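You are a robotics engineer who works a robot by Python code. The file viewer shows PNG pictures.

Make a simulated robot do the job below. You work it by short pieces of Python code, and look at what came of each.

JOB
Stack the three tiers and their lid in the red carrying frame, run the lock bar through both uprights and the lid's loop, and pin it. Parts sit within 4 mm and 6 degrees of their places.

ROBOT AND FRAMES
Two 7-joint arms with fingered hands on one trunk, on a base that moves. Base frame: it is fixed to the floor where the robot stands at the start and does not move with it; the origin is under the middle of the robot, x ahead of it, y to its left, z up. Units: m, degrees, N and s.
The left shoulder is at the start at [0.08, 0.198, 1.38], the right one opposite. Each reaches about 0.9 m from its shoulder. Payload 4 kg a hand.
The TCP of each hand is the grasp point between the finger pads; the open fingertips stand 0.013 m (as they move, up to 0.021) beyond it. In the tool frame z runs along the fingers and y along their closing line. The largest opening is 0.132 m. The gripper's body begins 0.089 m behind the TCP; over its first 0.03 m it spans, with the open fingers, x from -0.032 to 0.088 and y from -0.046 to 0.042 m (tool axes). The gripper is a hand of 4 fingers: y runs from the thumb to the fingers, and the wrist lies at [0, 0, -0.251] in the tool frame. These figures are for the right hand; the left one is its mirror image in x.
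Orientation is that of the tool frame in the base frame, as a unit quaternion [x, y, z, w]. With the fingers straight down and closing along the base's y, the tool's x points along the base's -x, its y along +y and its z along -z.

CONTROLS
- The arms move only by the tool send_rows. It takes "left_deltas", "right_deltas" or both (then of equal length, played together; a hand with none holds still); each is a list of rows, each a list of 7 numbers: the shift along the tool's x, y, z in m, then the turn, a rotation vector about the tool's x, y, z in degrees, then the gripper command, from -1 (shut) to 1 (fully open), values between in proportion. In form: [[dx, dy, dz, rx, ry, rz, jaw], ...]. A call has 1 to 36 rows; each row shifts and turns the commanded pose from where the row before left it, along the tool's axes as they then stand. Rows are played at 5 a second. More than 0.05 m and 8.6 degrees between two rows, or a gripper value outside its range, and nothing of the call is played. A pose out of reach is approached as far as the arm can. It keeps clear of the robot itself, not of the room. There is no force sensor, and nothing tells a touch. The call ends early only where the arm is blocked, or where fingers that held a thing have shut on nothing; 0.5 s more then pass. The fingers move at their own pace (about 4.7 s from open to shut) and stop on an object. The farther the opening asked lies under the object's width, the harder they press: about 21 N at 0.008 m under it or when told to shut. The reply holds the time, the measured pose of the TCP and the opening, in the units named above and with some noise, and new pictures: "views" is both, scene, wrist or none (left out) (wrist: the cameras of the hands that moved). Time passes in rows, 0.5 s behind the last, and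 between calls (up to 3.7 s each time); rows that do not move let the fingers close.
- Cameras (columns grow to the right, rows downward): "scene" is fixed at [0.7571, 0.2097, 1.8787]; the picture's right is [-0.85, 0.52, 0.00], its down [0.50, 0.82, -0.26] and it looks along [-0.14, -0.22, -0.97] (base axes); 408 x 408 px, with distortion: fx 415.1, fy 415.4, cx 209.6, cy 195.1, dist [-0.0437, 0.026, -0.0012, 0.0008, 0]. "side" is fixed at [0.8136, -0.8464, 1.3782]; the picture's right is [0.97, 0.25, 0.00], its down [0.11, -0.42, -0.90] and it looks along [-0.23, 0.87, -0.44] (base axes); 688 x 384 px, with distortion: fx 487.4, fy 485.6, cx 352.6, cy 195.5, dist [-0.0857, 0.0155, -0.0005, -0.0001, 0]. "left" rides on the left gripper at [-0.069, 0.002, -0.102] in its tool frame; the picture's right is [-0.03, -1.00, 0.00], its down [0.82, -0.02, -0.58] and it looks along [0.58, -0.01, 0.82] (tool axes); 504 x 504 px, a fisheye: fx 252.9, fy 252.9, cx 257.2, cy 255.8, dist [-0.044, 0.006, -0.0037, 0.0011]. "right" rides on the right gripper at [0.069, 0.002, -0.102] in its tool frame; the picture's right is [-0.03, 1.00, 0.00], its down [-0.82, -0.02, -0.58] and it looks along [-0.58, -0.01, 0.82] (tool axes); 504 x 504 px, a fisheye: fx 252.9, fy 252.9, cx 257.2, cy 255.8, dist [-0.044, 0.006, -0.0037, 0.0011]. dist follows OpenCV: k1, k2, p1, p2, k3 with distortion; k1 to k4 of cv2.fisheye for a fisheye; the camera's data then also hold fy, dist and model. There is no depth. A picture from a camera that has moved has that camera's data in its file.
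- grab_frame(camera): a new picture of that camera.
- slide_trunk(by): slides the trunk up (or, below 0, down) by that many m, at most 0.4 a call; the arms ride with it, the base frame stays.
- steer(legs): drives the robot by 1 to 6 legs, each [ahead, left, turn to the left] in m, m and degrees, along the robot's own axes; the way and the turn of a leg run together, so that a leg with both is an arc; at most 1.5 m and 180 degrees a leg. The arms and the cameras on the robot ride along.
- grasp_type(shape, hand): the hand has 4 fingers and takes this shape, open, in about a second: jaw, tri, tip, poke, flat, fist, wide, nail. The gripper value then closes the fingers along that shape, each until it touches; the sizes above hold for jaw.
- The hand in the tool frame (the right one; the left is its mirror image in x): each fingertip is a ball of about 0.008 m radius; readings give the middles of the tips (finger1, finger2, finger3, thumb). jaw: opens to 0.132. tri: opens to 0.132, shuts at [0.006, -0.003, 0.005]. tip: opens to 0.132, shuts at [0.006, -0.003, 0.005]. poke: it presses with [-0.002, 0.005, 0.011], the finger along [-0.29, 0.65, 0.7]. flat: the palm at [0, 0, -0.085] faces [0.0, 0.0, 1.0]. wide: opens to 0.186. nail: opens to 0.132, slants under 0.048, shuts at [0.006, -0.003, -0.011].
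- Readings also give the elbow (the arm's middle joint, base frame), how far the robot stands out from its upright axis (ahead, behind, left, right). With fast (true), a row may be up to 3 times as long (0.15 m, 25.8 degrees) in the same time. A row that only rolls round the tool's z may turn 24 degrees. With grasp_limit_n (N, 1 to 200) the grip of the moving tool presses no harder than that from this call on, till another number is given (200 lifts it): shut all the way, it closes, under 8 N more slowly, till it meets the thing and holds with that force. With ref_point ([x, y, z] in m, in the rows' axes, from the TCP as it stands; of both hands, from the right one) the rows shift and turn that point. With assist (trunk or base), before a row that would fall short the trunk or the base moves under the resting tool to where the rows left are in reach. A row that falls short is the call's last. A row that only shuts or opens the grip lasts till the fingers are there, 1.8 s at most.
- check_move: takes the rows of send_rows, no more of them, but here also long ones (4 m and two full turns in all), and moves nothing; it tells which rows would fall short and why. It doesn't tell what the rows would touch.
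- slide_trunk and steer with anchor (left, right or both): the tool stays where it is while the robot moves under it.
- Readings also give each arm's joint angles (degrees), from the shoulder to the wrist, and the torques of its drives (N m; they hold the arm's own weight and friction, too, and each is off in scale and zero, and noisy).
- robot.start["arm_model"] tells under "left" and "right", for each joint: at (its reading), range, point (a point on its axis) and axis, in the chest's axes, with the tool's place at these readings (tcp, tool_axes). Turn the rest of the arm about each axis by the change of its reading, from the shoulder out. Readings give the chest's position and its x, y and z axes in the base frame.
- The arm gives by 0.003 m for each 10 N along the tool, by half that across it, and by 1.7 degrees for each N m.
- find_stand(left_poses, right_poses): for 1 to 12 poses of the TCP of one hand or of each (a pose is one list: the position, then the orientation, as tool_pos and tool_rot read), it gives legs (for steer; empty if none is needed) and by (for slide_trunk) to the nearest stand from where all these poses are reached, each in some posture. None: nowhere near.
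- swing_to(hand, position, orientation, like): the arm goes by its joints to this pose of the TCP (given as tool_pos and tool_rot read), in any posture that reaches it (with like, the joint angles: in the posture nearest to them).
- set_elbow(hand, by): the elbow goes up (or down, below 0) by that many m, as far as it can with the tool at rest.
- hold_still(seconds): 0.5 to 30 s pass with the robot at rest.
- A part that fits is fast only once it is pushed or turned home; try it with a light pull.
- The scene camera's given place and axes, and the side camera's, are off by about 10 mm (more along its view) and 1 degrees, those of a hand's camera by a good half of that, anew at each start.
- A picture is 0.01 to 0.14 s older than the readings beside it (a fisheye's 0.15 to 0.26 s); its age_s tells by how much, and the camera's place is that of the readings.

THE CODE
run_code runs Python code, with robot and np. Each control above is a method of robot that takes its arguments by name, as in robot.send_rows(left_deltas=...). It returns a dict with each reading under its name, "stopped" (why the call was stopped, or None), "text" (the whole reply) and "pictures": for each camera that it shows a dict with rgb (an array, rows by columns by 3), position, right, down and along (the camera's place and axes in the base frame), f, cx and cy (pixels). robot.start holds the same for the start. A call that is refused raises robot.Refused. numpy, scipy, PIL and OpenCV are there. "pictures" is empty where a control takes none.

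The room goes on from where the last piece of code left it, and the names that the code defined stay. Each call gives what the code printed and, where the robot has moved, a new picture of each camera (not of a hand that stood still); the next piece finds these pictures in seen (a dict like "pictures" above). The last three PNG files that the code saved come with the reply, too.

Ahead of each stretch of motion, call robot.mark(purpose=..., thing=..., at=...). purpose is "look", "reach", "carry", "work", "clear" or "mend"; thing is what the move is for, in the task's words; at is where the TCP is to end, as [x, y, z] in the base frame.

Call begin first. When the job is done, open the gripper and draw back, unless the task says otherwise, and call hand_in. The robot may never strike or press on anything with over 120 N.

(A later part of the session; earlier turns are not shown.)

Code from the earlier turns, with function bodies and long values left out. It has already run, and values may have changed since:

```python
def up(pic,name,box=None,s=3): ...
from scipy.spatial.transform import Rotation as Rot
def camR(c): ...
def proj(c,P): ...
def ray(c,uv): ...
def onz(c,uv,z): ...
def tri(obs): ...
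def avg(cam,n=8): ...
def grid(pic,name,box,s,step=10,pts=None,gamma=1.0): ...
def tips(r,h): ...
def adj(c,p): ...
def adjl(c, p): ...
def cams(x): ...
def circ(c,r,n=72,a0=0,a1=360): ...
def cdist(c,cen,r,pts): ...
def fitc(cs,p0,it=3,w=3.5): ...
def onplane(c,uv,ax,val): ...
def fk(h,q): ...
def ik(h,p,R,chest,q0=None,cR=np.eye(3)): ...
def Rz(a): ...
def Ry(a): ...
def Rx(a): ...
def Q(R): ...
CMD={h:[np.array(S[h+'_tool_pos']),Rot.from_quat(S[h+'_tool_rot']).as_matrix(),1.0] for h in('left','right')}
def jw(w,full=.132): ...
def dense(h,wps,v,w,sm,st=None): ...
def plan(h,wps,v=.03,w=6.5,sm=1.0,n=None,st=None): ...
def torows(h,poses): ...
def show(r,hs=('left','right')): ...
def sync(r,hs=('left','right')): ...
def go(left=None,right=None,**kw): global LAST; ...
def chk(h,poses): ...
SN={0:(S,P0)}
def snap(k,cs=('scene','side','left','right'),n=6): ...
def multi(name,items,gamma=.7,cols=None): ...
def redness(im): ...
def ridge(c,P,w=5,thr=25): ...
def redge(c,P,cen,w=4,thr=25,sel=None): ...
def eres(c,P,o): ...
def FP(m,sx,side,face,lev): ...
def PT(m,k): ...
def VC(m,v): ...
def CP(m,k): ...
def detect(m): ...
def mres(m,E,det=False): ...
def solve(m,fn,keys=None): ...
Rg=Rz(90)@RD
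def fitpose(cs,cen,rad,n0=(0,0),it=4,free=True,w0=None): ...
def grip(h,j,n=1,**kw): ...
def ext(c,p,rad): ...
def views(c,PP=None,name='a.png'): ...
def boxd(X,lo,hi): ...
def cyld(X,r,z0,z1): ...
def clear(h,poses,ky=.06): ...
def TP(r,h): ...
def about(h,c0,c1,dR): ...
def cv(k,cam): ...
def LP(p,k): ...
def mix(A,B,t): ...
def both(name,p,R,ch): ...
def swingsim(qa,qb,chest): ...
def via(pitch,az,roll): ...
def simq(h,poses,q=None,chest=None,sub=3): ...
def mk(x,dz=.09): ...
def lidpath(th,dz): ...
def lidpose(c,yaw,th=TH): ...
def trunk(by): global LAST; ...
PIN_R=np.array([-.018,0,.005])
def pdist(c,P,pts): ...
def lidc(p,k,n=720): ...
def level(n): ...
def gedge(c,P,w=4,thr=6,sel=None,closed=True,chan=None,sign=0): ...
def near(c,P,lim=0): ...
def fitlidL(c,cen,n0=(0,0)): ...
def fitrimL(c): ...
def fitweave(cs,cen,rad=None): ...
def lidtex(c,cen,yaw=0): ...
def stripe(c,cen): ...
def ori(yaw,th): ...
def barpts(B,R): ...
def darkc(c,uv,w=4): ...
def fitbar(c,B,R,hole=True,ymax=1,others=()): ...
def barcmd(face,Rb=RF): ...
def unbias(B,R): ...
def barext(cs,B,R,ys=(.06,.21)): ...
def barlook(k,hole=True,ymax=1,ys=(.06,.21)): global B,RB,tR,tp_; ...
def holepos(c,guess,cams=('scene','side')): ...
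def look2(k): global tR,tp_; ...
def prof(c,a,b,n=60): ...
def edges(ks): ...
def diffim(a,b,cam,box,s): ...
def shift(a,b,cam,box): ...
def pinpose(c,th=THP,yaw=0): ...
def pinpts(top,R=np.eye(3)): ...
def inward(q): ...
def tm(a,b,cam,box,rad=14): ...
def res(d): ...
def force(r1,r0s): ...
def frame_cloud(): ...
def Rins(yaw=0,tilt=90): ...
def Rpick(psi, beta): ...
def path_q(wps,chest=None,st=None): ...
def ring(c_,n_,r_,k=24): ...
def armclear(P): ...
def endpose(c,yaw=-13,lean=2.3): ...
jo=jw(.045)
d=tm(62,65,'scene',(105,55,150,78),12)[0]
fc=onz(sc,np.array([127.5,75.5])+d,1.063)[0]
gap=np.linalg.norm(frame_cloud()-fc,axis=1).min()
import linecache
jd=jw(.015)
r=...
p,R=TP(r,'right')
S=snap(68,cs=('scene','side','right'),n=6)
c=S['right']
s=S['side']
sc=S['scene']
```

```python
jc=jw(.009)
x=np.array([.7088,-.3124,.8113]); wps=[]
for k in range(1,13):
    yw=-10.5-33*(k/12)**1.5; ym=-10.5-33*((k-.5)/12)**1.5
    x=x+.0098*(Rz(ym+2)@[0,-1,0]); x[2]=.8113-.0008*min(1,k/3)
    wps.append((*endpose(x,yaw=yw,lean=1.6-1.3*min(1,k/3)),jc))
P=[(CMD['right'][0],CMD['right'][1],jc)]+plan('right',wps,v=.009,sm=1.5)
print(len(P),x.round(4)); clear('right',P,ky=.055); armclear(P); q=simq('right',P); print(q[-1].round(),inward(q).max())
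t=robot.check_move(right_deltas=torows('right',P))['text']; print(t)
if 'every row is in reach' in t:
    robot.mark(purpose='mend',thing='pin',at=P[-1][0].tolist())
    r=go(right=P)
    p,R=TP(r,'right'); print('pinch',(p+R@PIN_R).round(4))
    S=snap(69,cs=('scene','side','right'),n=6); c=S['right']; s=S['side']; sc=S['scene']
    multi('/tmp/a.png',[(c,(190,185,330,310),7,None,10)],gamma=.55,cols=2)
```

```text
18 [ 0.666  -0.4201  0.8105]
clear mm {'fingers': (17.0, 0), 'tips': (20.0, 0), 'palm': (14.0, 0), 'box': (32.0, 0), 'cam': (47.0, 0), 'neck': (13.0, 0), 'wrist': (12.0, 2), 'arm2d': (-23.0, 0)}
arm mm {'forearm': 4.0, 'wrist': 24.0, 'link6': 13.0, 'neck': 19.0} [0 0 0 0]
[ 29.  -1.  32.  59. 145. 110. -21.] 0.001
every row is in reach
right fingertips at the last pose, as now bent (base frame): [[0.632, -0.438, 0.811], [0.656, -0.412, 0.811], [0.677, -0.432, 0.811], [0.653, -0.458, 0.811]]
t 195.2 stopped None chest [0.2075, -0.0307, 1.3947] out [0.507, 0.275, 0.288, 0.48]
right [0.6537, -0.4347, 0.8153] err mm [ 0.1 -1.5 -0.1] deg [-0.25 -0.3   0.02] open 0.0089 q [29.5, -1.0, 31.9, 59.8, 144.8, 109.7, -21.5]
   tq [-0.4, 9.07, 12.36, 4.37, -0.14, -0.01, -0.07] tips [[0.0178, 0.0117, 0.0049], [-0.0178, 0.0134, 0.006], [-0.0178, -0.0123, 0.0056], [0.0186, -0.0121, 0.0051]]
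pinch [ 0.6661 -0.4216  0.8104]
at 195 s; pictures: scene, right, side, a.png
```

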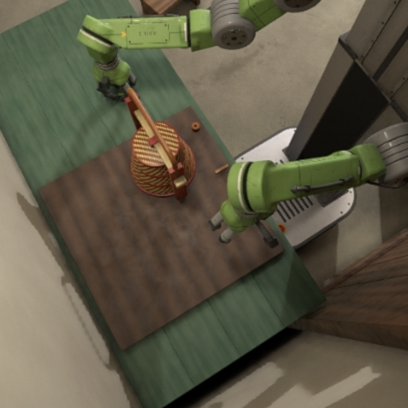

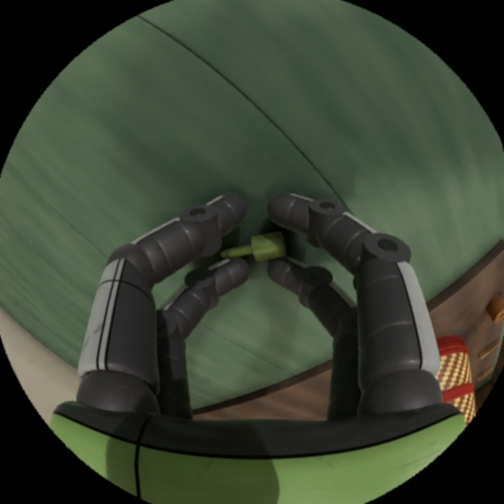

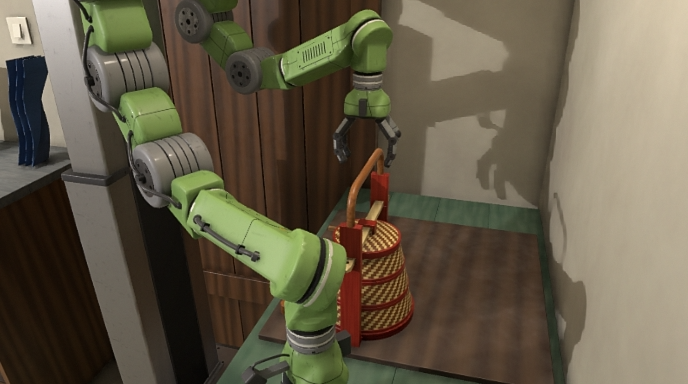

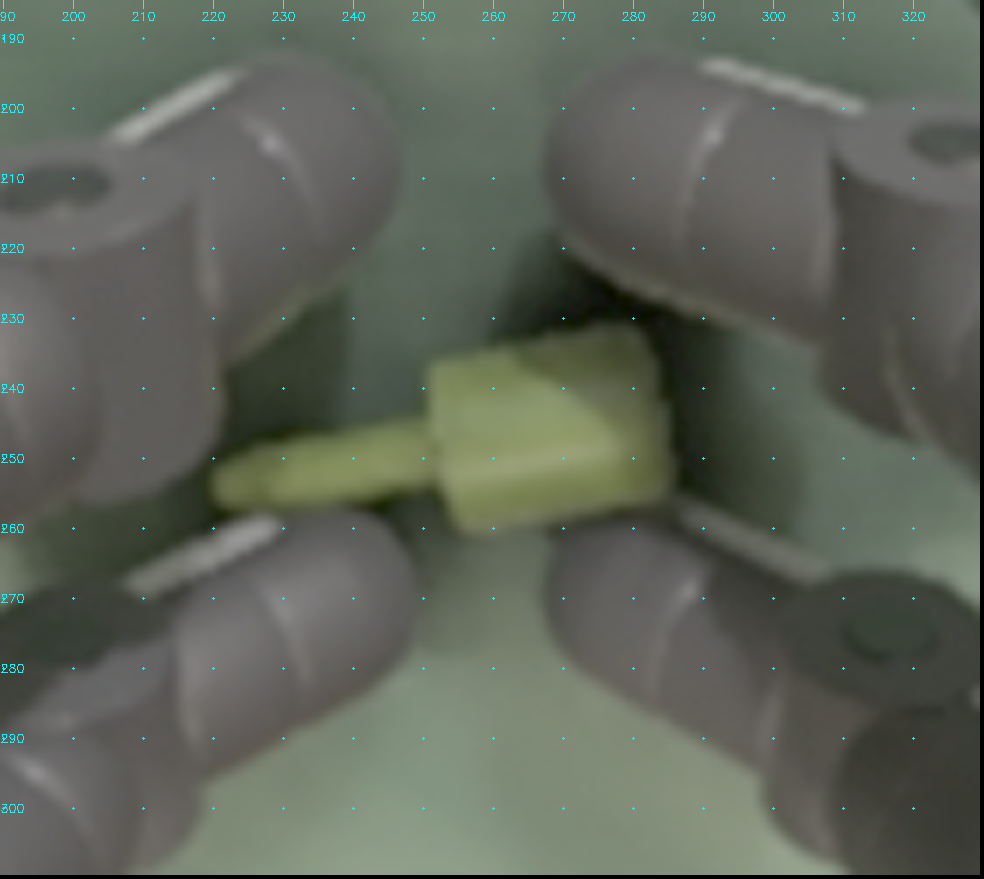

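```python
E=onz(c,[(283.7,243.0),(253.0,248.6),(219.8,254.0)],.8080); d=E[2]-E[0]; psi=np.degrees(np.arctan2(d[1],d[0])); print(E.round(4),psi,np.linalg.norm(d))
u=d/np.linalg.norm(d); HC=E[0]+.0075*u; print(HC)
def pickpose(c_,psi,beta): R=Rpick(psi,beta); return (np.array(c_)-R@PIN_R,R)
p0,R0_=CMD['right'][0],CMD['right'][1]
for beta in (50,55,60):
    wps=[(p0+[.0008,.0008,.006],R0_,jc,.006),(p0+[.001,.001,.022],R0_,jc,.012),(*pickpose(HC-.008*u+[0,0,.036],psi-48,beta*.35),jw(.028)),(*pickpose(HC-.006*u+[0,0,.028],psi,beta),jw(.028)),(*pickpose(HC-.002*u+[0,0,.016],psi,beta),jw(.028),.008)]
    P=plan('right',wps,v=.02,w=7); q=simq('right',P)
    print(beta,len(P),q[-1].round(),'q5',q[:,4].round().tolist(),'q6',q[:,5].round().tolist()); clear('right',P,ky=.06); armclear(P)
    G=[(*pickpose(HC+[0,0,.001],psi,beta),jw(.028))]; print(simq('right',P+G)[-1].round()); chk('right',P+G)
```

```text
[[ 0.6454 -0.422   0.808 ]
 [ 0.6593 -0.4307  0.808 ]
 [ 0.6745 -0.4408  0.808 ]] -32.82581048463919 0.0346879733027171
[ 0.6517 -0.426   0.808 ]
50 23 [ 25. -33.  30.  85. 159.  37. -85.] q5 [145.0, 144.0, 143.0, 141.0, 139.0, 138.0, 136.0, 135.0, 134.0, 133.0, 132.0, 132.0, 134.0, 135.0, 137.0, 139.0, 142.0, 145.0, 150.0, 155.0, 159.0, 159.0, 159.0] q6 [110.0, 111.0, 113.0, 114.0, 114.0, 113.0, 113.0, 111.0, 110.0, 108.0, 106.0, 103.0, 97.0, 90.0, 83.0, 76.0, 68.0, 59.0, 50.0, 43.0, 39.0, 37.0, 37.0]
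clear mm {'fingers': (56.0, 17), 'tips': (104.0, 19), 'palm': (45.0, 14), 'box': (43.0, 11), 'cam': (71.0, 14), 'neck': (40.0, 13), 'wrist': (28.0, 12), 'arm2d': (14.0, 12)}
arm mm {'forearm': 48.0, 'wrist': 32.0, 'link6': 39.0, 'neck': 46.0} [11 12 13 13]
[ 25. -32.  28.  82. 159.  34. -83.]
24 rows: every row is in reach
right fingertips at the last pose, as now bent (base frame): [[0.666, -0.45, 0.838], [0.647, -0.439, 0.809], [0.659, -0.418, 0.81], [0.679, -0.43, 0.838]]
55 23 [ 24. -34.  28.  84. 156.  28. -77.] q5 [145.0, 144.0, 143.0, 141.0, 139.0, 137.0, 135.0, 134.0, 133.0, 132.0, 131.0, 131.0, 132.0, 134.0, 135.0, 137.0, 139.0, 142.0, 146.0, 152.0, 155.0, 156.0, 156.0] q6 [110.0, 111.0, 113.0, 114.0, 114.0, 113.0, 112.0, 111.0, 109.0, 107.0, 105.0, 101.0, 95.0, 88.0, 80.0, 71.0, 63.0, 53.0, 43.0, 35.0, 30.0, 28.0, 28.0]
clear mm {'fingers': (53.0, 17), 'tips': (103.0, 19), 'palm': (44.0, 13), 'box': (41.0, 10), 'cam': (68.0, 14), 'neck': (36.0, 13), 'wrist': (22.0, 12), 'arm2d': (10.0, 11)}
arm mm {'forearm': 44.0, 'wrist': 26.0, 'link6': 34.0, 'neck': 42.0} [10 12 13 13]
[ 24. -32.  26.  81. 155.  25. -74.]
24 rows: every row is in reach
right fingertips at the last pose, as now bent (base frame): [[0.664, -0.449, 0.84], [0.646, -0.439, 0.81], [0.659, -0.418, 0.81], [0.677, -0.429, 0.84]]
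60 23 [ 24. -34.  26.  83. 147.  19. -63.] q5 [145.0, 144.0, 143.0, 141.0, 139.0, 136.0, 135.0, 133.0, 132.0, 131.0, 130.0, 130.0, 131.0, 132.0, 133.0, 134.0, 136.0, 138.0, 140.0, 144.0, 147.0, 147.0, 147.0] q6 [110.0, 111.0, 113.0, 114.0, 114.0, 113.0, 112.0, 110.0, 109.0, 107.0, 104.0, 99.0, 92.0, 85.0, 76.0, 67.0, 58.0, 48.0, 37.0, 27.0, 21.0, 20.0, 19.0]
clear mm {'fingers': (51.0, 17), 'tips': (103.0, 19), 'palm': (44.0, 13), 'box': (39.0, 10), 'cam': (65.0, 14), 'neck': (32.0, 13), 'wrist': (17.0, 12), 'arm2d': (4.0, 11)}
arm mm {'forearm': 41.0, 'wrist': 21.0, 'link6': 30.0, 'neck': 38.0} [10 12 13 13]
[ 24. -31.  23.  81. 144.  17. -59.]
24 rows: every row is in reach
right fingertips at the last pose, as now bent (base frame): [[0.661, -0.447, 0.841], [0.646, -0.439, 0.809], [0.659, -0.417, 0.81], [0.674, -0.427, 0.841]]
at 195 s; pictures: scene, side
```

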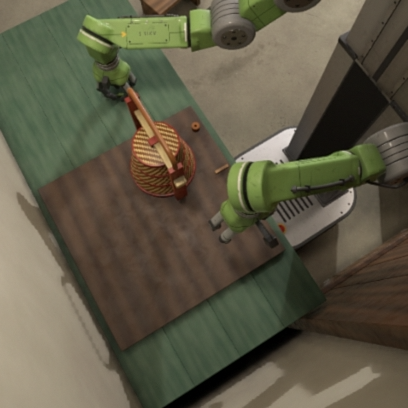

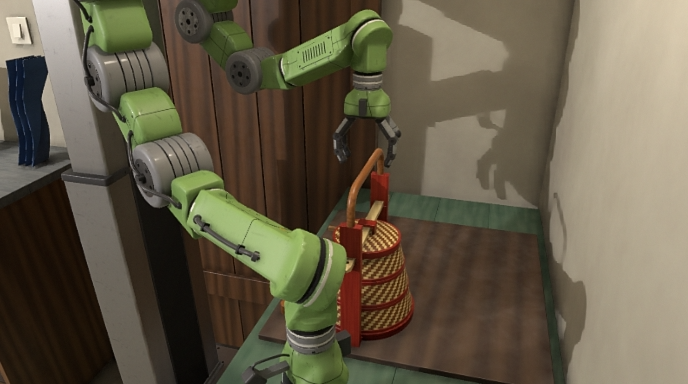

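```python
beta=58; nax=Rz(psi)@[0,-1,0]
def leanR(yaw,b): return Rot.from_rotvec(nax*np.radians(b)).as_matrix()@Rz(yaw)@Rg
print(np.abs(leanR(psi+90,beta)-Rpick(psi,beta)).max())
pe,Re=pickpose(HC-.003*u+[0,0,.026],psi,beta)
wps=[(p0+[.0006,.0008,.006],R0_,jc,.006),(p0+[.001,.001,.020],R0_,jc,.012)]
pa=wps[-1][0]
for f in(.2,.4,.6,.8,1.): wps.append((pa+(pe-pa)*f+[0,0,.012*np.sin(np.pi*f)],leanR(-43.5+(psi+90+43.5)*f,beta*f),jw(.026)))
wps.append((*pickpose(HC+[0,0,.011],psi,beta),jw(.026),.007))
P=plan('right',wps,v=.02,w=7.8); q=simq('right',P)
print(len(P),q[-1].round(),'q5',q[:,4].round().tolist(),inward(q).max()); clear('right',P,ky=.06); armclear(P)
print([round(min((p+R@[a,b,.005])[2] for a in(-.018,.018) for b in(-.021,.021)),3) for p,R,_ in P])
t=robot.check_move(right_deltas=torows('right',P))['text']; print(t)
if 'every row is in reach' in t and q[:,4].max()<162:
    robot.mark(purpose='mend',thing='pin',at=pickpose(HC+[0,0,.001],psi,beta)[0].tolist())
    r=go(right=P)
    p,R=TP(r,'right'); print('pinch',(p+R@PIN_R).round(4))
    S=snap(70,cs=('scene','side','right'),n=6); c=S['right']; s=S['side']; sc=S['scene']
    multi('/tmp/a.png',[(c,(207,200,307,300),8,None,10),(sc,(95,70,145,120),14,None,5)],gamma=.6,cols=2)
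```

```text
1.1102230246251565e-16
22 [ 24. -31.  21.  86. 152.  23. -70.] q5 [145.0, 144.0, 143.0, 143.0, 144.0, 146.0, 148.0, 149.0, 151.0, 153.0, 154.0, 156.0, 157.0, 157.0, 158.0, 158.0, 157.0, 155.0, 153.0, 152.0, 152.0, 152.0] 0.038
clear mm {'fingers': (58.0, 16), 'tips': (103.0, 16), 'palm': (48.0, 11), 'box': (50.0, 8), 'cam': (86.0, 19), 'neck': (66.0, 10), 'wrist': (61.0, 10), 'arm2d': (61.0, 7)}
arm mm {'forearm': 90.0, 'wrist': 79.0, 'link6': 69.0, 'neck': 72.0} [ 5  7 10 10]
[np.float64(0.812), np.float64(0.817), np.float64(0.826), np.float64(0.831), np.float64(0.834), np.float64(0.835), np.float64(0.836), np.float64(0.837), np.float64(0.838), np.float64(0.838), np.float64(0.837), np.float64(0.837), np.float64(0.836), np.float64(0.836), np.float64(0.835), np.float64(0.834), np.float64(0.834), np.float64(0.834), np.float64(0.831), np.float64(0.825), np.float64(0.821), np.float64(0.819)]
every row is in reach
right fingertips at the last pose, as now bent (base frame): [[0.662, -0.448, 0.851], [0.646, -0.439, 0.82], [0.659, -0.418, 0.82], [0.675, -0.428, 0.851]]
t 200.2 stopped None chest [0.206, -0.0306, 1.3933] out [0.488, 0.275, 0.288, 0.446]
right [0.6574, -0.4303, 0.8374] err mm [ 1.3 -1.4  0.5] deg [-0.17  0.16 -0.11] open 0.0258 q [24.5, -30.4, 21.0, 85.9, 152.6, 23.2, -71.2]
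   tq [0.13, 2.28, 8.23, 4.92, -0.16, -0.75, -0.05] tips [[0.018, 0.0204, 0.005], [-0.0181, 0.021, 0.0066], [-0.0184, -0.0205, 0.0045], [0.0184, -0.0212, 0.0065]]
pinch [ 0.6529 -0.4275  0.8195]
at 200 s; pictures: scene, right, side, a.png
```

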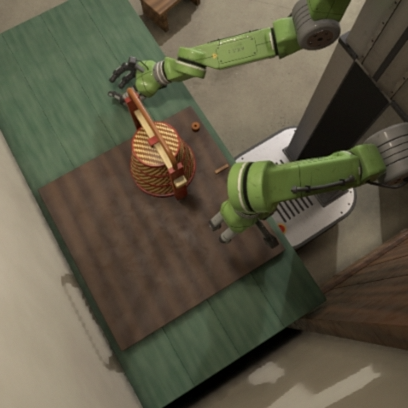

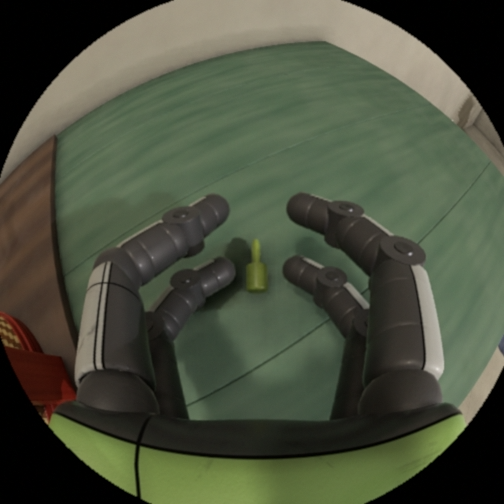

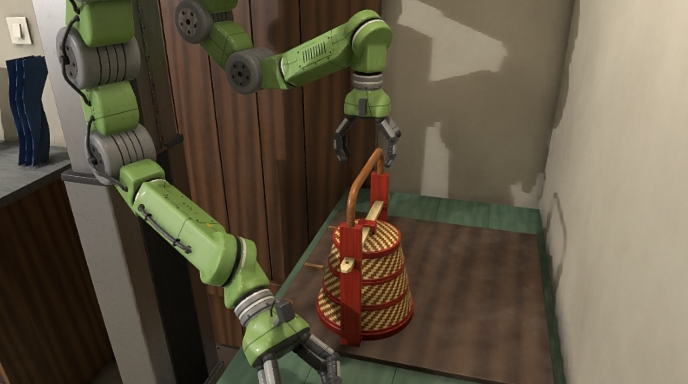

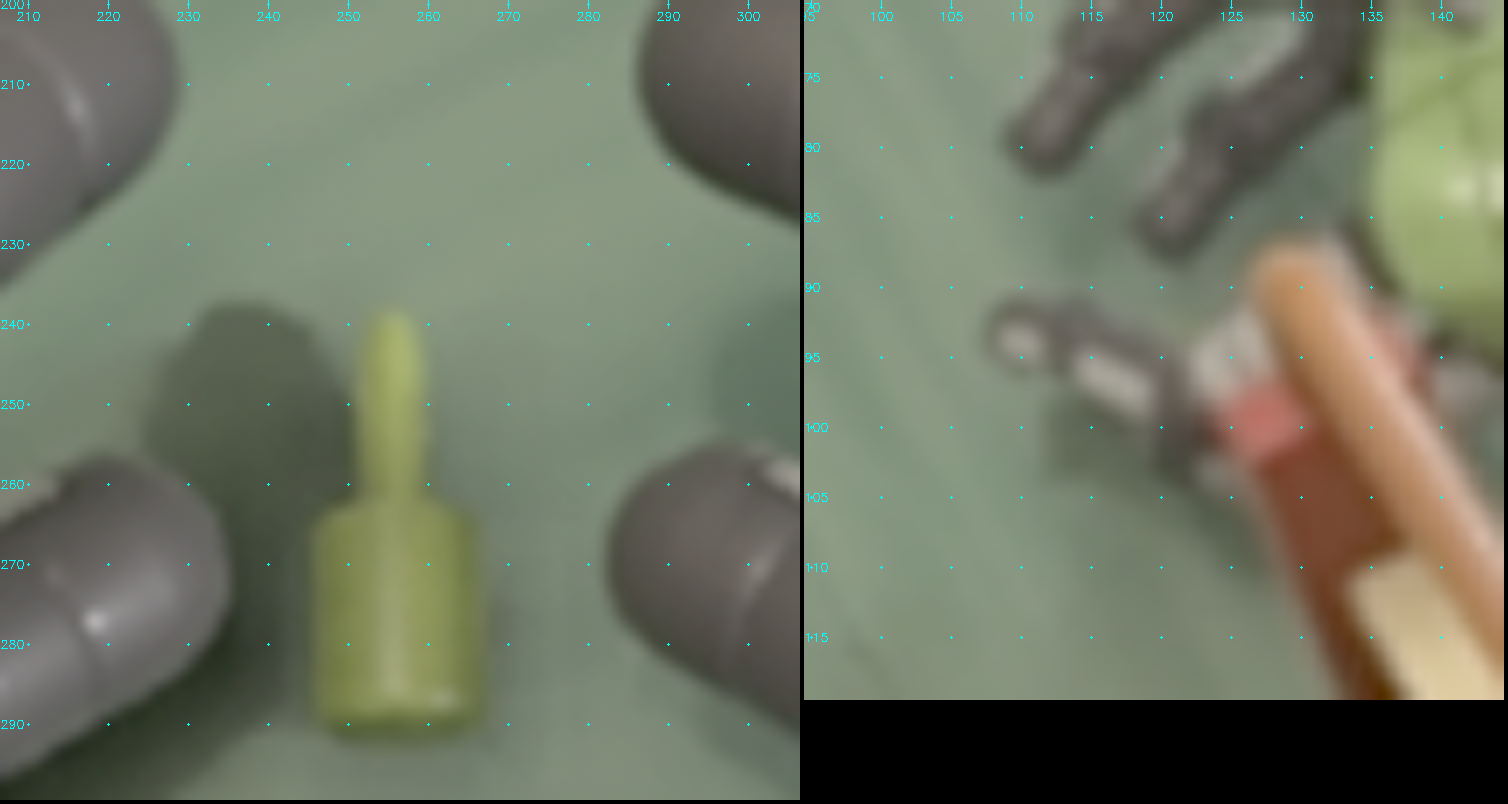

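```python
E=onz(c,[(256.3,289.5),(255.8,263.5),(255.3,238.3)],.8080); print(E.round(4),np.linalg.norm(E[2]-E[0]))
pn=p+R@PIN_R; print('pinch from flat end along axis',((pn-E[0])@u).round(4),'lateral',((pn-E[0])@nax).round(4))
ball=onz(c,(258.7,269.8),pn[2])[0]; print('ball mid by camera: along',((ball-E[0])@u).round(4),'lateral',((ball-E[0])@nax).round(4))
tgt=HC+(.007-(ball-E[0])@u)*u-((ball-E[0])@nax)*nax; tgt[2]=.8090; print(tgt.round(4))
P=plan('right',[(*pickpose(tgt,psi,beta),jw(.021))],v=.005)
r=go(right=P)
p,R=TP(r,'right'); print('pinch',(p+R@PIN_R).round(4)); print(force(r,[SN[70][0]]))
S=snap(71,cs=('side','right'),n=6); c=S['right']; s=S['side']
multi('/tmp/a.png',[(c,(207,210,307,300),9,None,10)],gamma=.6,cols=2)
```

```text
[[ 0.6477 -0.423   0.808 ]
 [ 0.6612 -0.4316  0.808 ]
 [ 0.6754 -0.4406  0.808 ]] 0.03287631628998752
pinch from flat end along axis 0.0068 lateral 0.0009
ball mid by camera: along 0.0079 lateral 0.0016
[ 0.6517 -0.4242  0.809 ]
t 201.9 stopped None chest [0.2061, -0.0307, 1.3933] out [0.488, 0.275, 0.288, 0.442]
right [0.6575, -0.4286, 0.8272] err mm [ 1.3 -1.5  0.3] deg [-0.17  0.16 -0.11] open 0.0204 q [24.0, -29.1, 19.4, 84.5, 150.0, 21.7, -67.6]
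   tq [-0.01, 1.89, 8.16, 4.93, -0.09, -0.64, -0.11] tips [[0.0186, 0.019, 0.0067], [-0.018, 0.0183, 0.0058], [-0.0174, -0.0171, 0.0052], [0.0173, -0.0174, 0.0047]]
pinch [ 0.653  -0.4258  0.8093]
(array([-0.8,  0.8,  0.7]), array([-0.01, -0.03,  0.08, -0.02,  0.04,  0.1 , -0.06]))
at 202 s; pictures: scene, right, side, a.png
```

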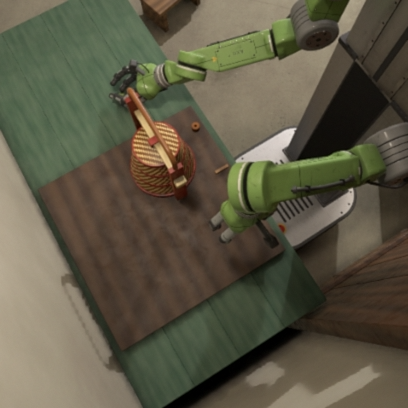

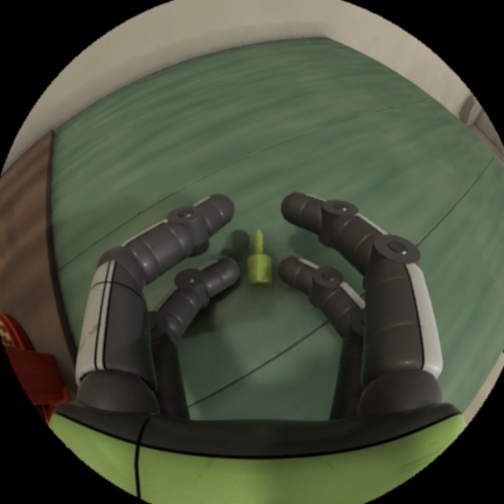

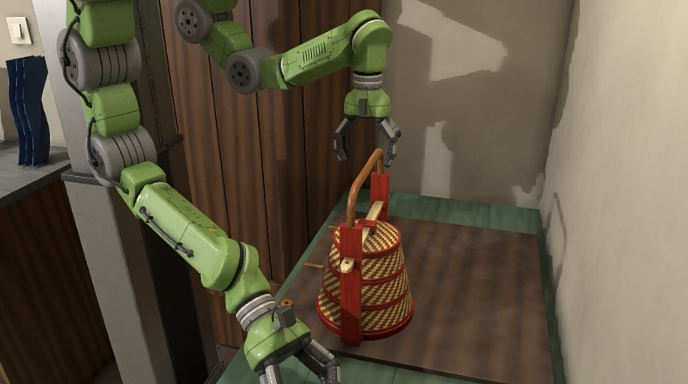

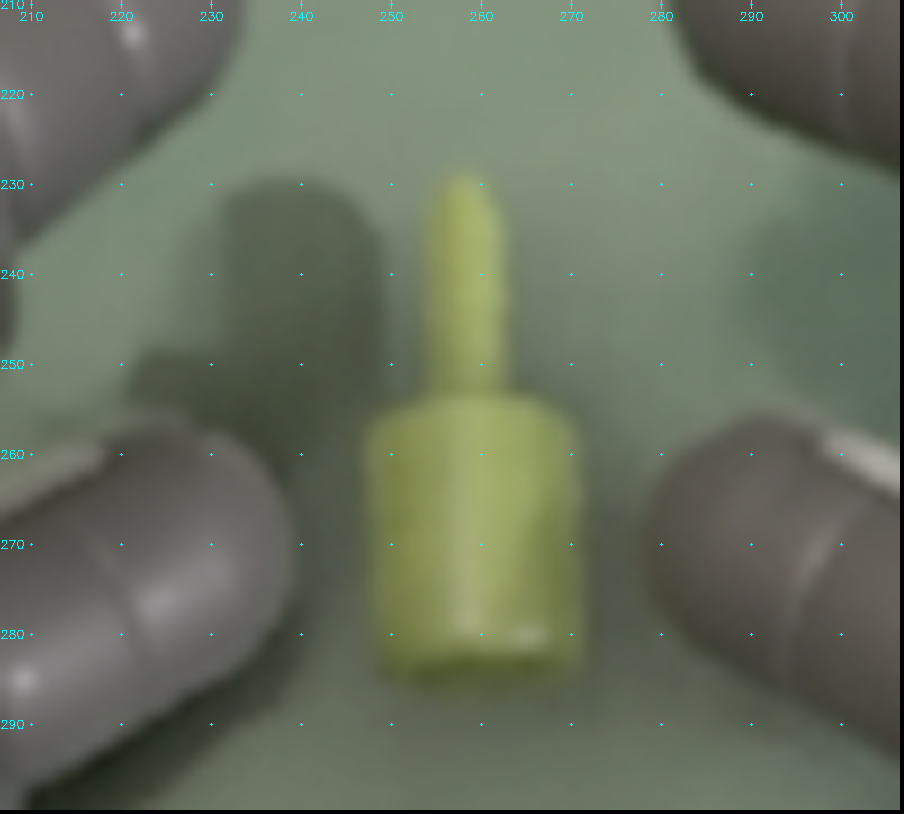

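```python
tgt2=tgt+[0,0,-.0016]-.0003*nax
r=go(right=[(*pickpose((tgt+tgt2)/2,psi,beta),jw(.021)),(*pickpose(tgt2,psi,beta),jw(.021))])
p,R=TP(r,'right'); print('pinch',(p+R@PIN_R).round(4)); print(force(r,[SN[70][0],SN[71][0]]))
S=snap(72,cs=('side','right'),n=6); c=S['right']; s=S['side']
print('side hand shift',tm(71,72,'side',(255,320,300,365),5),'right',tm(71,72,'right',(245,225,273,290),5))
multi('/tmp/a.png',[(c,(207,210,307,300),9,None,10)],gamma=.6,cols=2)
```

```text
t 202.5 stopped None chest [0.206, -0.0306, 1.3933] out [0.487, 0.275, 0.288, 0.441]
right [0.6571, -0.4289, 0.8272] err mm [ 0.8 -2.1  1.9] deg [-0.17  0.16 -0.11] open 0.0204 q [23.8, -29.1, 19.3, 84.6, 149.7, 21.7, -67.2]
   tq [-0.55, 2.25, 7.14, 4.48, -0.2, -0.63, -0.04] tips [[0.0186, 0.019, 0.0067], [-0.018, 0.0183, 0.0058], [-0.0174, -0.0171, 0.0052], [0.0173, -0.0174, 0.0047]]
pinch [ 0.6526 -0.4261  0.8093]
(array([ 1.9,  0.5, -2.4]), array([-0.05,  0.25, -0.55,  0.31, -0.25, -0.05,  0.01]))
side hand shift (array([ 0.    , -0.3333]), 0.998) right (array([ 0.3333, -0.8333]), 0.983)
at 203 s; pictures: scene, side, a.png
```

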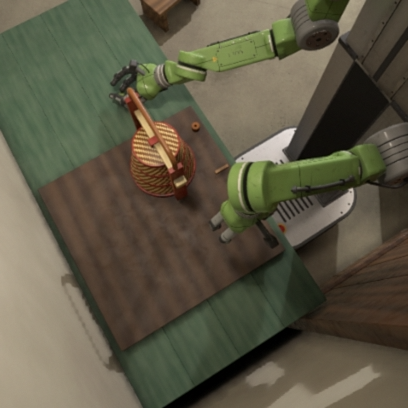

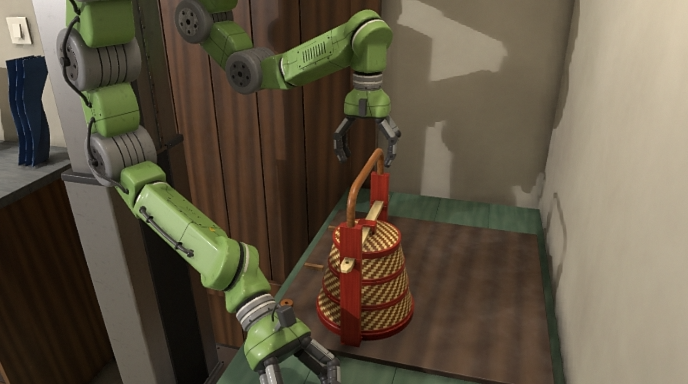

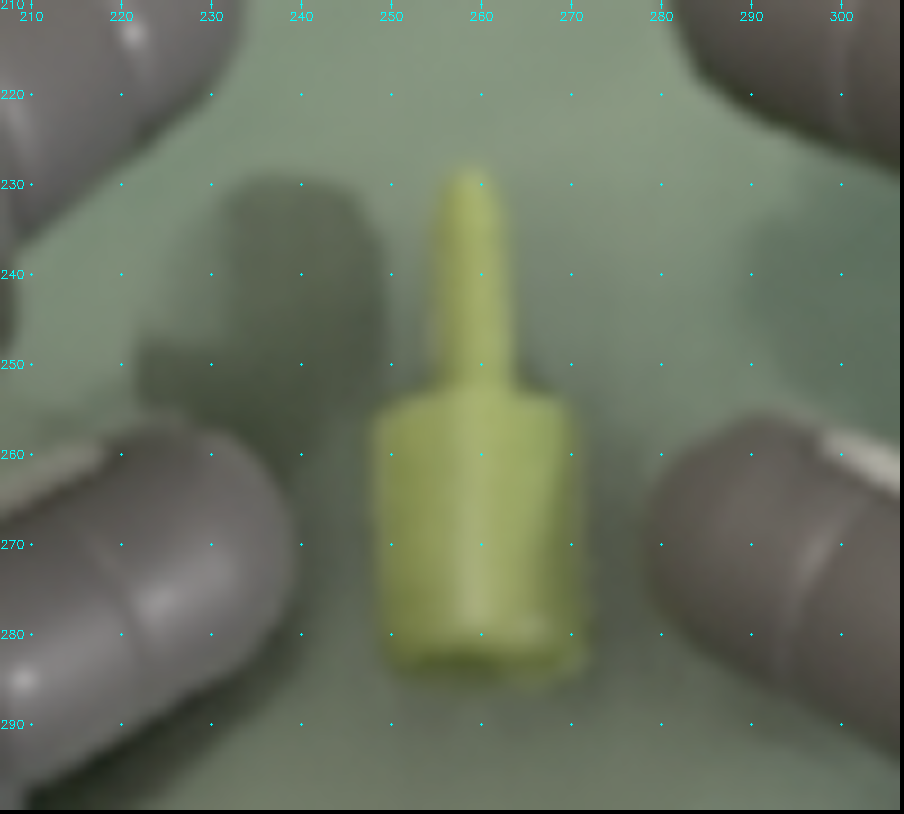

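```python
tgt3=tgt2+[0,0,-.0012]
r=go(right=[(*pickpose(tgt3,psi,beta),jw(.021))]*2)
p,R=TP(r,'right'); print('pinch',(p+R@PIN_R).round(4)); print(force(r,[SN[70][0],SN[71][0]]))
S=snap(73,cs=('side','right'),n=6); c=S['right']; s=S['side']
print('side hand shift',tm(71,73,'side',(255,320,300,365),5),'pin',tm(71,73,'right',(245,225,273,290),5),'fingers',tm(71,73,'right',(212,256,240,290),5),tm(71,73,'right',(277,254,305,290),5))
multi('/tmp/a.png',[(c,(207,210,307,300),9,None,10)],gamma=.6,cols=2)
```

```text
t 203.0 stopped None chest [0.2051, -0.03, 1.3938] out [0.488, 0.275, 0.289, 0.441]
right [0.6575, -0.4286, 0.827] err mm [ 1.2 -1.8  2.9] deg [-0.18 -0.04  0.07] open 0.0206 q [23.7, -28.8, 19.1, 84.5, 149.2, 21.4, -66.4]
   tq [-0.22, 1.16, 5.23, 3.05, -0.11, -0.17, -0.03] tips [[0.0186, 0.019, 0.0067], [-0.018, 0.0183, 0.0058], [-0.0174, -0.0171, 0.0052], [0.0173, -0.0174, 0.0047]]
pinch [ 0.6531 -0.4258  0.8091]
(array([ 2. , -0.3, -5.9]), array([-0.02,  0.4 , -0.89,  0.49, -0.2 , -0.17,  0.04]))
side hand shift (array([ 0.1667, -0.1667]), 0.999) pin (array([ 1.1667, -0.6667]), 0.975) fingers (array([0.3333, 0.1667]), 0.992) (array([0., 0.]), 0.997)
at 203 s; pictures: scene, side, a.png
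```

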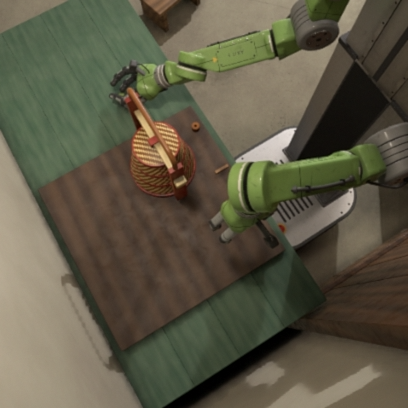

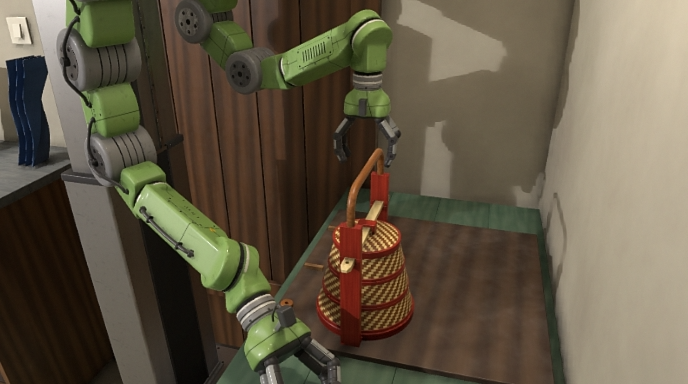

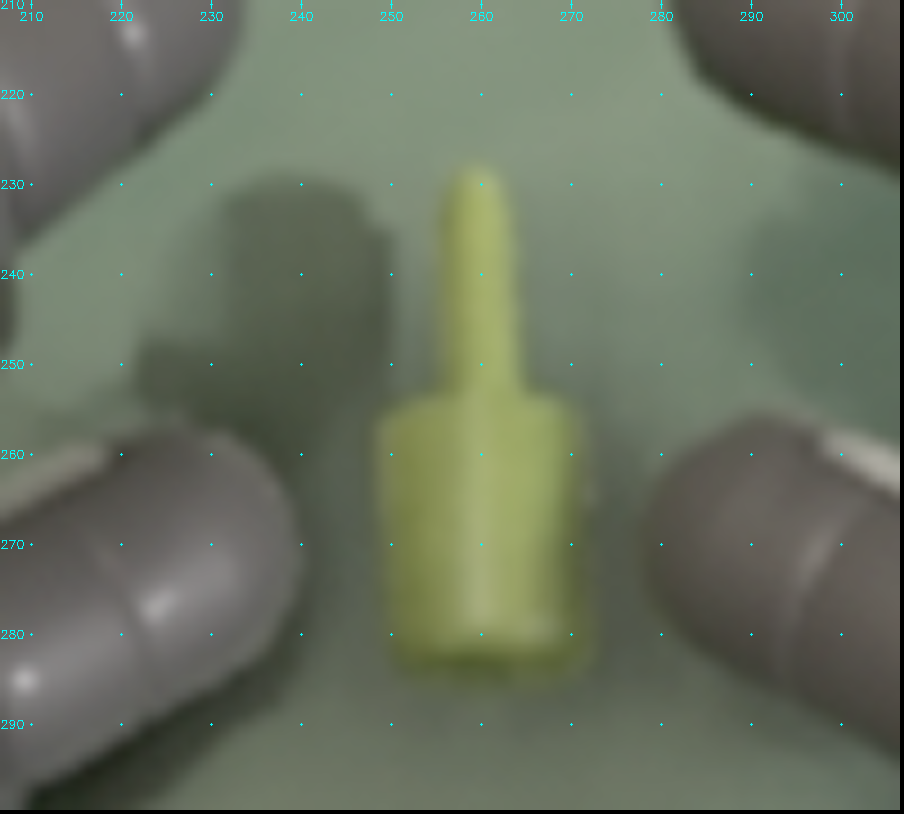

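```python
tg=tgt+.0003*nax; tg[2]=.8098; jp=jw(.0092)
r=go(right=[(*pickpose(tg-[0,0,.0012],psi,beta),jw(.021)),(*pickpose(tg,psi,beta),jw(.021)),(*pickpose(tg,psi,beta),jw(.021)),(*pickpose(tg,psi,beta),jp),(*pickpose(tg,psi,beta),jp)],grasp_limit_n=3)
p,R=TP(r,'right'); print('pinch',(p+R@PIN_R).round(4)); print(force(r,[SN[70][0],SN[71][0]]))
S=snap(74,cs=('right',),n=6); c=S['right']
m=tm(73,74,'right',(251,225,269,262),6); print('pin',m)
if m[1]>.85 and np.abs(m[0]).max()<3.5:
    r=go(right=[(*pickpose(tg+[0,0,z],psi,beta),jp) for z in(.002,.006,.012,.016)])
    S=snap(75,cs=('right',),n=6); print('pin after lift',tm(74,75,'right',(251,225,269,262),10))
multi('/tmp/a.png',[(c,(222,210,297,300),9,None,10),(S['right'],(222,210,297,300),9,None,10)],gamma=.6,cols=2)
```

```text
t 204.8 stopped None chest [0.2052, -0.0295, 1.3939] out [0.483, 0.275, 0.288, 0.437]
right [0.6575, -0.4285, 0.8282] err mm [ 1.5 -1.2  0.5] deg [-0.21  0.23  0.01] open 0.0087 q [23.9, -29.3, 19.5, 84.7, 150.0, 21.8, -67.6]
   tq [-0.21, 2.09, 8.24, 4.97, -0.23, -0.66, -0.03] tips [[0.017, 0.0138, 0.0056], [-0.0179, 0.0129, 0.0061], [-0.0185, -0.0125, 0.0056], [0.018, -0.0115, 0.006]]
pinch [ 0.653  -0.4257  0.8103]
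(array([0.1, 0.5, 0.1]), array([-0.04,  0.  ,  0.02, -0.  , -0.15,  0.08,  0.04]))
pin (array([-1.8333, -1.3333]), 0.896)
t 206.1 stopped None chest [0.2051, -0.0294, 1.3939] out [0.483, 0.275, 0.288, 0.437]
right [0.6569, -0.4279, 0.845] err mm [ 0.9 -0.6  1.3] deg [-0.17  0.22  0.16] open 0.0082 q [24.0, -31.6, 21.9, 87.2, 152.3, 24.6, -71.6]
   tq [-0.07, 2.45, 7.95, 4.8, -0.22, -0.81, 0.0] tips [[0.017, 0.0138, 0.0056], [-0.0179, 0.0129, 0.0061], [-0.0179, -0.0126, 0.0053], [0.018, -0.0115, 0.006]]
pin after lift (array([0.    , 0.3333]), 0.894)
at 206 s; pictures: scene, right, side, a.png
```

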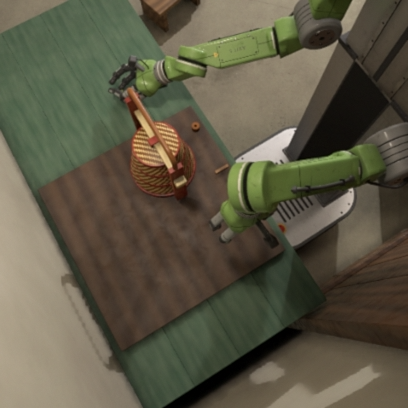

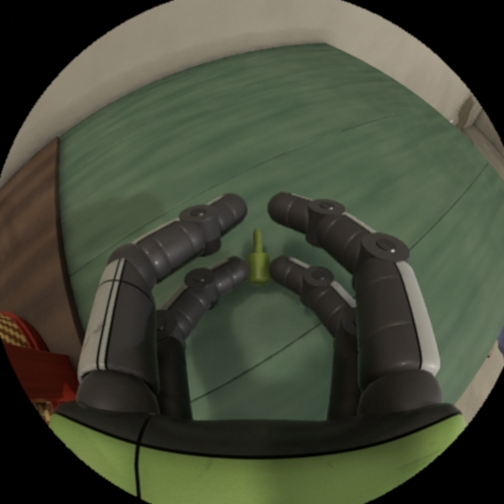

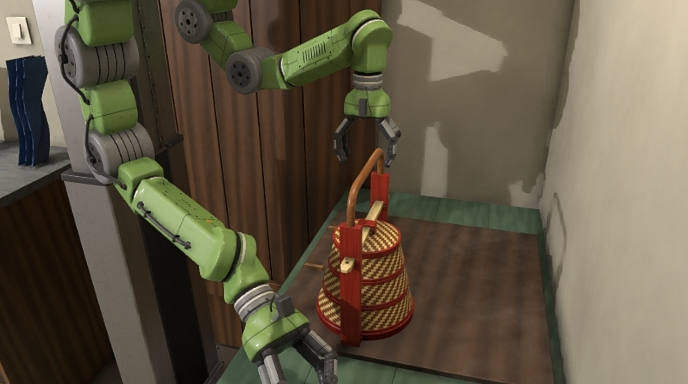

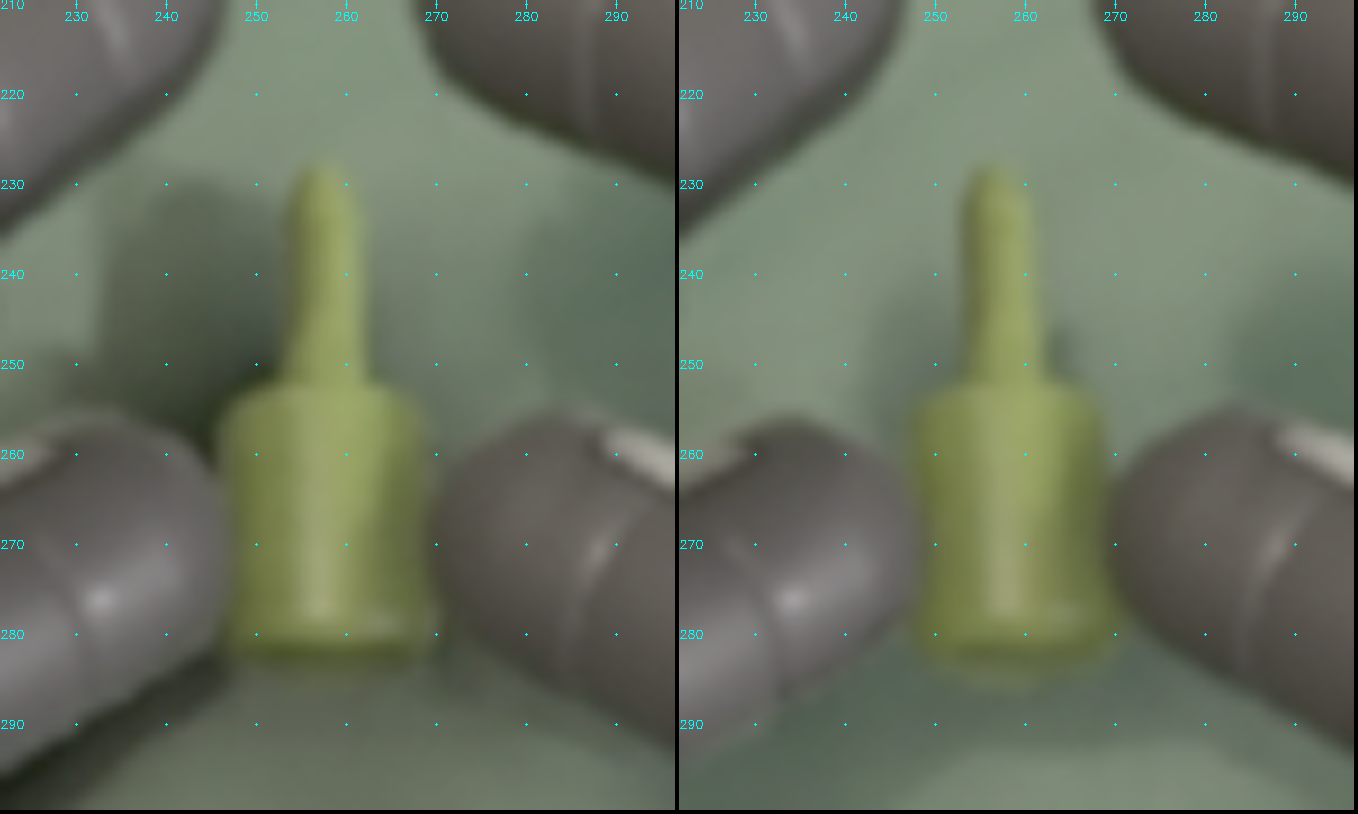

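```python
S=snap(76,cs=('scene','side','right'),n=10); c=S['right']; s=S['side']; sc=S['scene']
def pinmask(k,box=(240,220,278,292)):
    a=SN[k][1]['right']['rgb'][box[1]:box[3],box[0]:box[2]].astype(float); g=(a[...,1]-a[...,2])/(a[...,1]+10); return g
for k in(71,73,74,75,76):
    g=pinmask(k); m=np.clip((g-.27)/.15,0,1); Y,X=np.mgrid[220:292,240:278]
    print(k,round(m.sum(),1),round((m*X).sum()/m.sum(),2),round((m*Y).sum()/m.sum(),2),'len sd',round(np.sqrt((m*Y**2).sum()/m.sum()-((m*Y).sum()/m.sum())**2),2))
TH=32
for yw in(0,-12,-18):
    ps=[(*pinpose([.6588,-.2921,z],TH,yw),jp) for z in(1.025,.994)]
    p_,R_=ps[1][:2]; print(yw,[ (p_+R_@[a,b,.005]).round(4).tolist() for a in(-.018,.018) for b in(-.013,.013)])
    pc=tg+[0,0,.016]
    wps=[(*pickpose(pc+[0,0,.02],psi,beta-6),jp),(*pinpose([.665,-.39,.96],TH-8,yw+12),jp),(*pinpose([.66,-.335,1.022],TH,yw),jp),(*ps[0],.012)]
    P=plan('right',wps,v=.022,w=6); q=simq('right',P); print(len(P),q[-1].round(),q.min(0).round(),q.max(0).round(),inward(q).max()); clear('right',P,ky=.05); armclear(P); chk('right',P+ps[1:])
multi('/tmp/a.png',[(s,(332,248,362,278),24,None,5)],gamma=.9)
```

```text
71 958.7 258.99 263.73 len sd 14.49
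73 940.3 260.1 263.07 len sd 14.56
74 897.9 257.66 261.95 len sd 14.14
75 860.4 258.43 262.34 len sd 14.2
76 860.7 258.43 262.33 len sd 14.17
0 [[0.6718, -0.2921, 0.994], [0.6458, -0.2921, 0.994], [0.6718, -0.3226, 0.9749], [0.6458, -0.3226, 0.9749]]
25 [ 30. -12.  74.  44. 131. 171. -99.] [  24.  -33.   24.   36.  130.   28. -106.] [ 35.   5.  74.  91. 157. 171. -75.] 0.038
clear mm {'fingers': (19.0, 24), 'tips': (5.0, 24), 'palm': (37.0, 6), 'box': (58.0, 24), 'cam': (77.0, 4), 'neck': (57.0, 5), 'wrist': (61.0, 5), 'arm2d': (54.0, 8)}
arm mm {'forearm': 105.0, 'wrist': 78.0, 'link6': 73.0, 'neck': 63.0} [7 6 5 4]
26 rows: every row is in reach
right fingertips at the last pose, as now bent (base frame): [[0.647, -0.323, 0.975], [0.646, -0.293, 0.994], [0.672, -0.293, 0.995], [0.672, -0.324, 0.976]]
-12 [[0.6715, -0.2948, 0.994], [0.6461, -0.2894, 0.994], [0.6652, -0.3247, 0.9749], [0.6397, -0.3193, 0.9749]]
26 [ 32. -16.  67.  61. 138. 166. -81.] [ 23. -33.  24.  45. 137.  28. -93.] [ 37.   1.  68.  91. 157. 166. -75.] 0.037
clear mm {'fingers': (18.0, 25), 'tips': (2.0, 25), 'palm': (36.0, 6), 'box': (57.0, 25), 'cam': (77.0, 5), 'neck': (56.0, 5), 'wrist': (61.0, 5), 'arm2d': (56.0, 8)}
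arm mm {'forearm': 107.0, 'wrist': 78.0, 'link6': 73.0, 'neck': 63.0} [8 6 5 5]
27 rows: every row is in reach
right fingertips at the last pose, as now bent (base frame): [[0.641, -0.32, 0.975], [0.647, -0.29, 0.994], [0.672, -0.296, 0.994], [0.665, -0.326, 0.976]]
-18 [[0.6712, -0.2961, 0.994], [0.6464, -0.2881, 0.994], [0.6617, -0.3252, 0.9749], [0.637, -0.3171, 0.9749]]
27 [ 33. -17.  63.  68. 142. 163. -72.] [ 23. -33.  24.  50. 140.  28. -87.] [ 38.  -1.  64.  91. 157. 163. -72.] 0.037
clear mm {'fingers': (17.0, 26), 'tips': (1.0, 26), 'palm': (36.0, 6), 'box': (55.0, 10), 'cam': (77.0, 5), 'neck': (56.0, 5), 'wrist': (61.0, 6), 'arm2d': (57.0, 8)}
arm mm {'forearm': 108.0, 'wrist': 78.0, 'link6': 72.0, 'neck': 63.0} [8 6 6 5]
28 rows: every row is in reach
right fingertips at the last pose, as now bent (base frame): [[0.638, -0.318, 0.974], [0.647, -0.289, 0.993], [0.672, -0.297, 0.994], [0.661, -0.326, 0.975]]
at 206 s; pictures: scene, side, a.png
```

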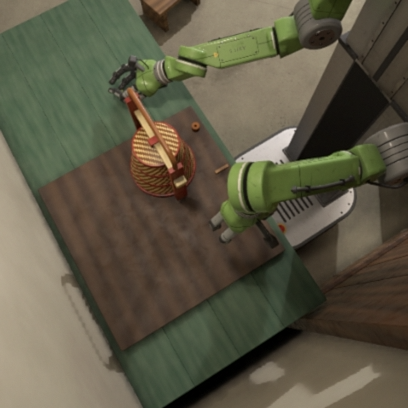

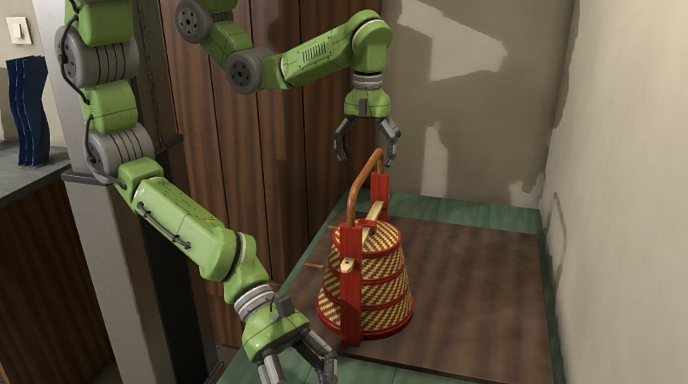

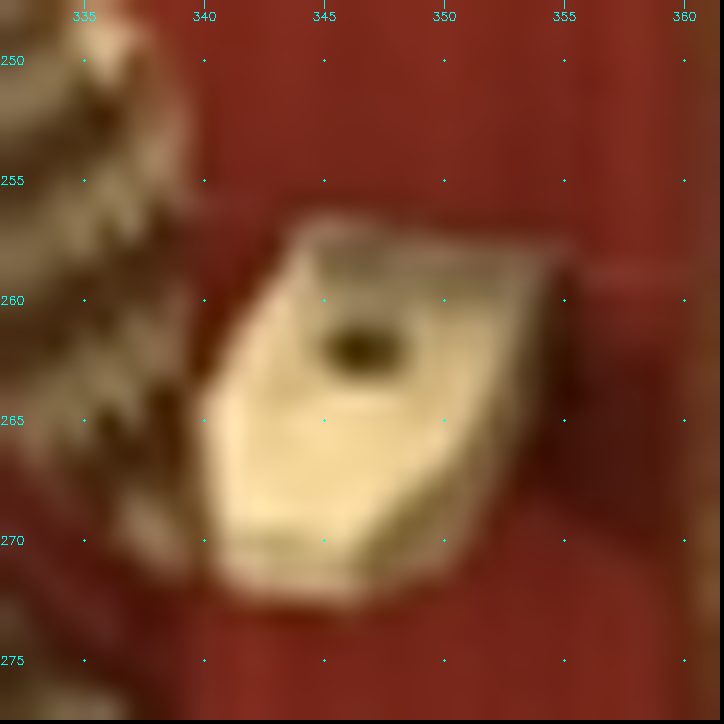

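```python
YW=-15
pc=tg+[0,0,.016]
wps=[(*pickpose(pc+[0,0,.02],psi,beta-6),jp),(*pinpose([.665,-.39,.96],TH-8,YW+12),jp),(*pinpose([.659,-.335,1.022],TH,YW),jp),(*pinpose([.6572,-.305,1.026],TH,YW),jp,.014),(*pinpose([.6572,-.2922,1.0205],TH,YW),jp,.007)]
P=plan('right',wps,v=.022,w=6); clear('right',P,ky=.05)
t=robot.check_move(right_deltas=torows('right',P))['text']; print(len(P),t)
if 'every row is in reach' in t:
    robot.mark(purpose='carry',thing='pin',at=pinpose([.6572,-.292,.994],TH,YW)[0].tolist())
    r=go(right=P)
    p,R=TP(r,'right'); print('pinch',(p+R@PIN_R).round(4))
    S=snap(77,cs=('scene','side','right'),n=8); c=S['right']; s=S['side']; sc=S['scene']
    multi('/tmp/a.png',[(c,(227,195,292,295),9,None,5),(s,(330,226,364,276),18,None,5)],gamma=.8)
```

```text
clear mm {'fingers': (18.0, 26), 'tips': (1.0, 26), 'palm': (36.0, 6), 'box': (53.0, 26), 'cam': (77.0, 5), 'neck': (56.0, 5), 'wrist': (61.0, 5), 'arm2d': (56.0, 8)}
27 every row is in reach
right fingertips at the last pose, as now bent (base frame): [[0.637, -0.319, 1.001], [0.645, -0.289, 1.02], [0.67, -0.297, 1.021], [0.661, -0.326, 1.002]]
t 212.0 stopped None chest [0.207, -0.031, 1.3967] out [0.501, 0.275, 0.287, 0.47]
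right [0.6523, -0.3113, 1.0158] err mm [-0.3 -1.8  0.6] deg [-0.02  0.13 -0.18] open 0.0095 q [32.6, -18.3, 65.7, 64.0, 143.6, 160.6, -73.8]
   tq [0.0, 7.7, 13.66, 4.13, 0.48, 0.46, -0.13] tips [[0.017, 0.0138, 0.0056], [-0.0184, 0.0123, 0.0045], [-0.0177, -0.0117, 0.0051], [0.018, -0.0115, 0.006]]
pinch [ 0.657  -0.294   1.0211]
at 212 s; pictures: scene, right, side, a.png
```

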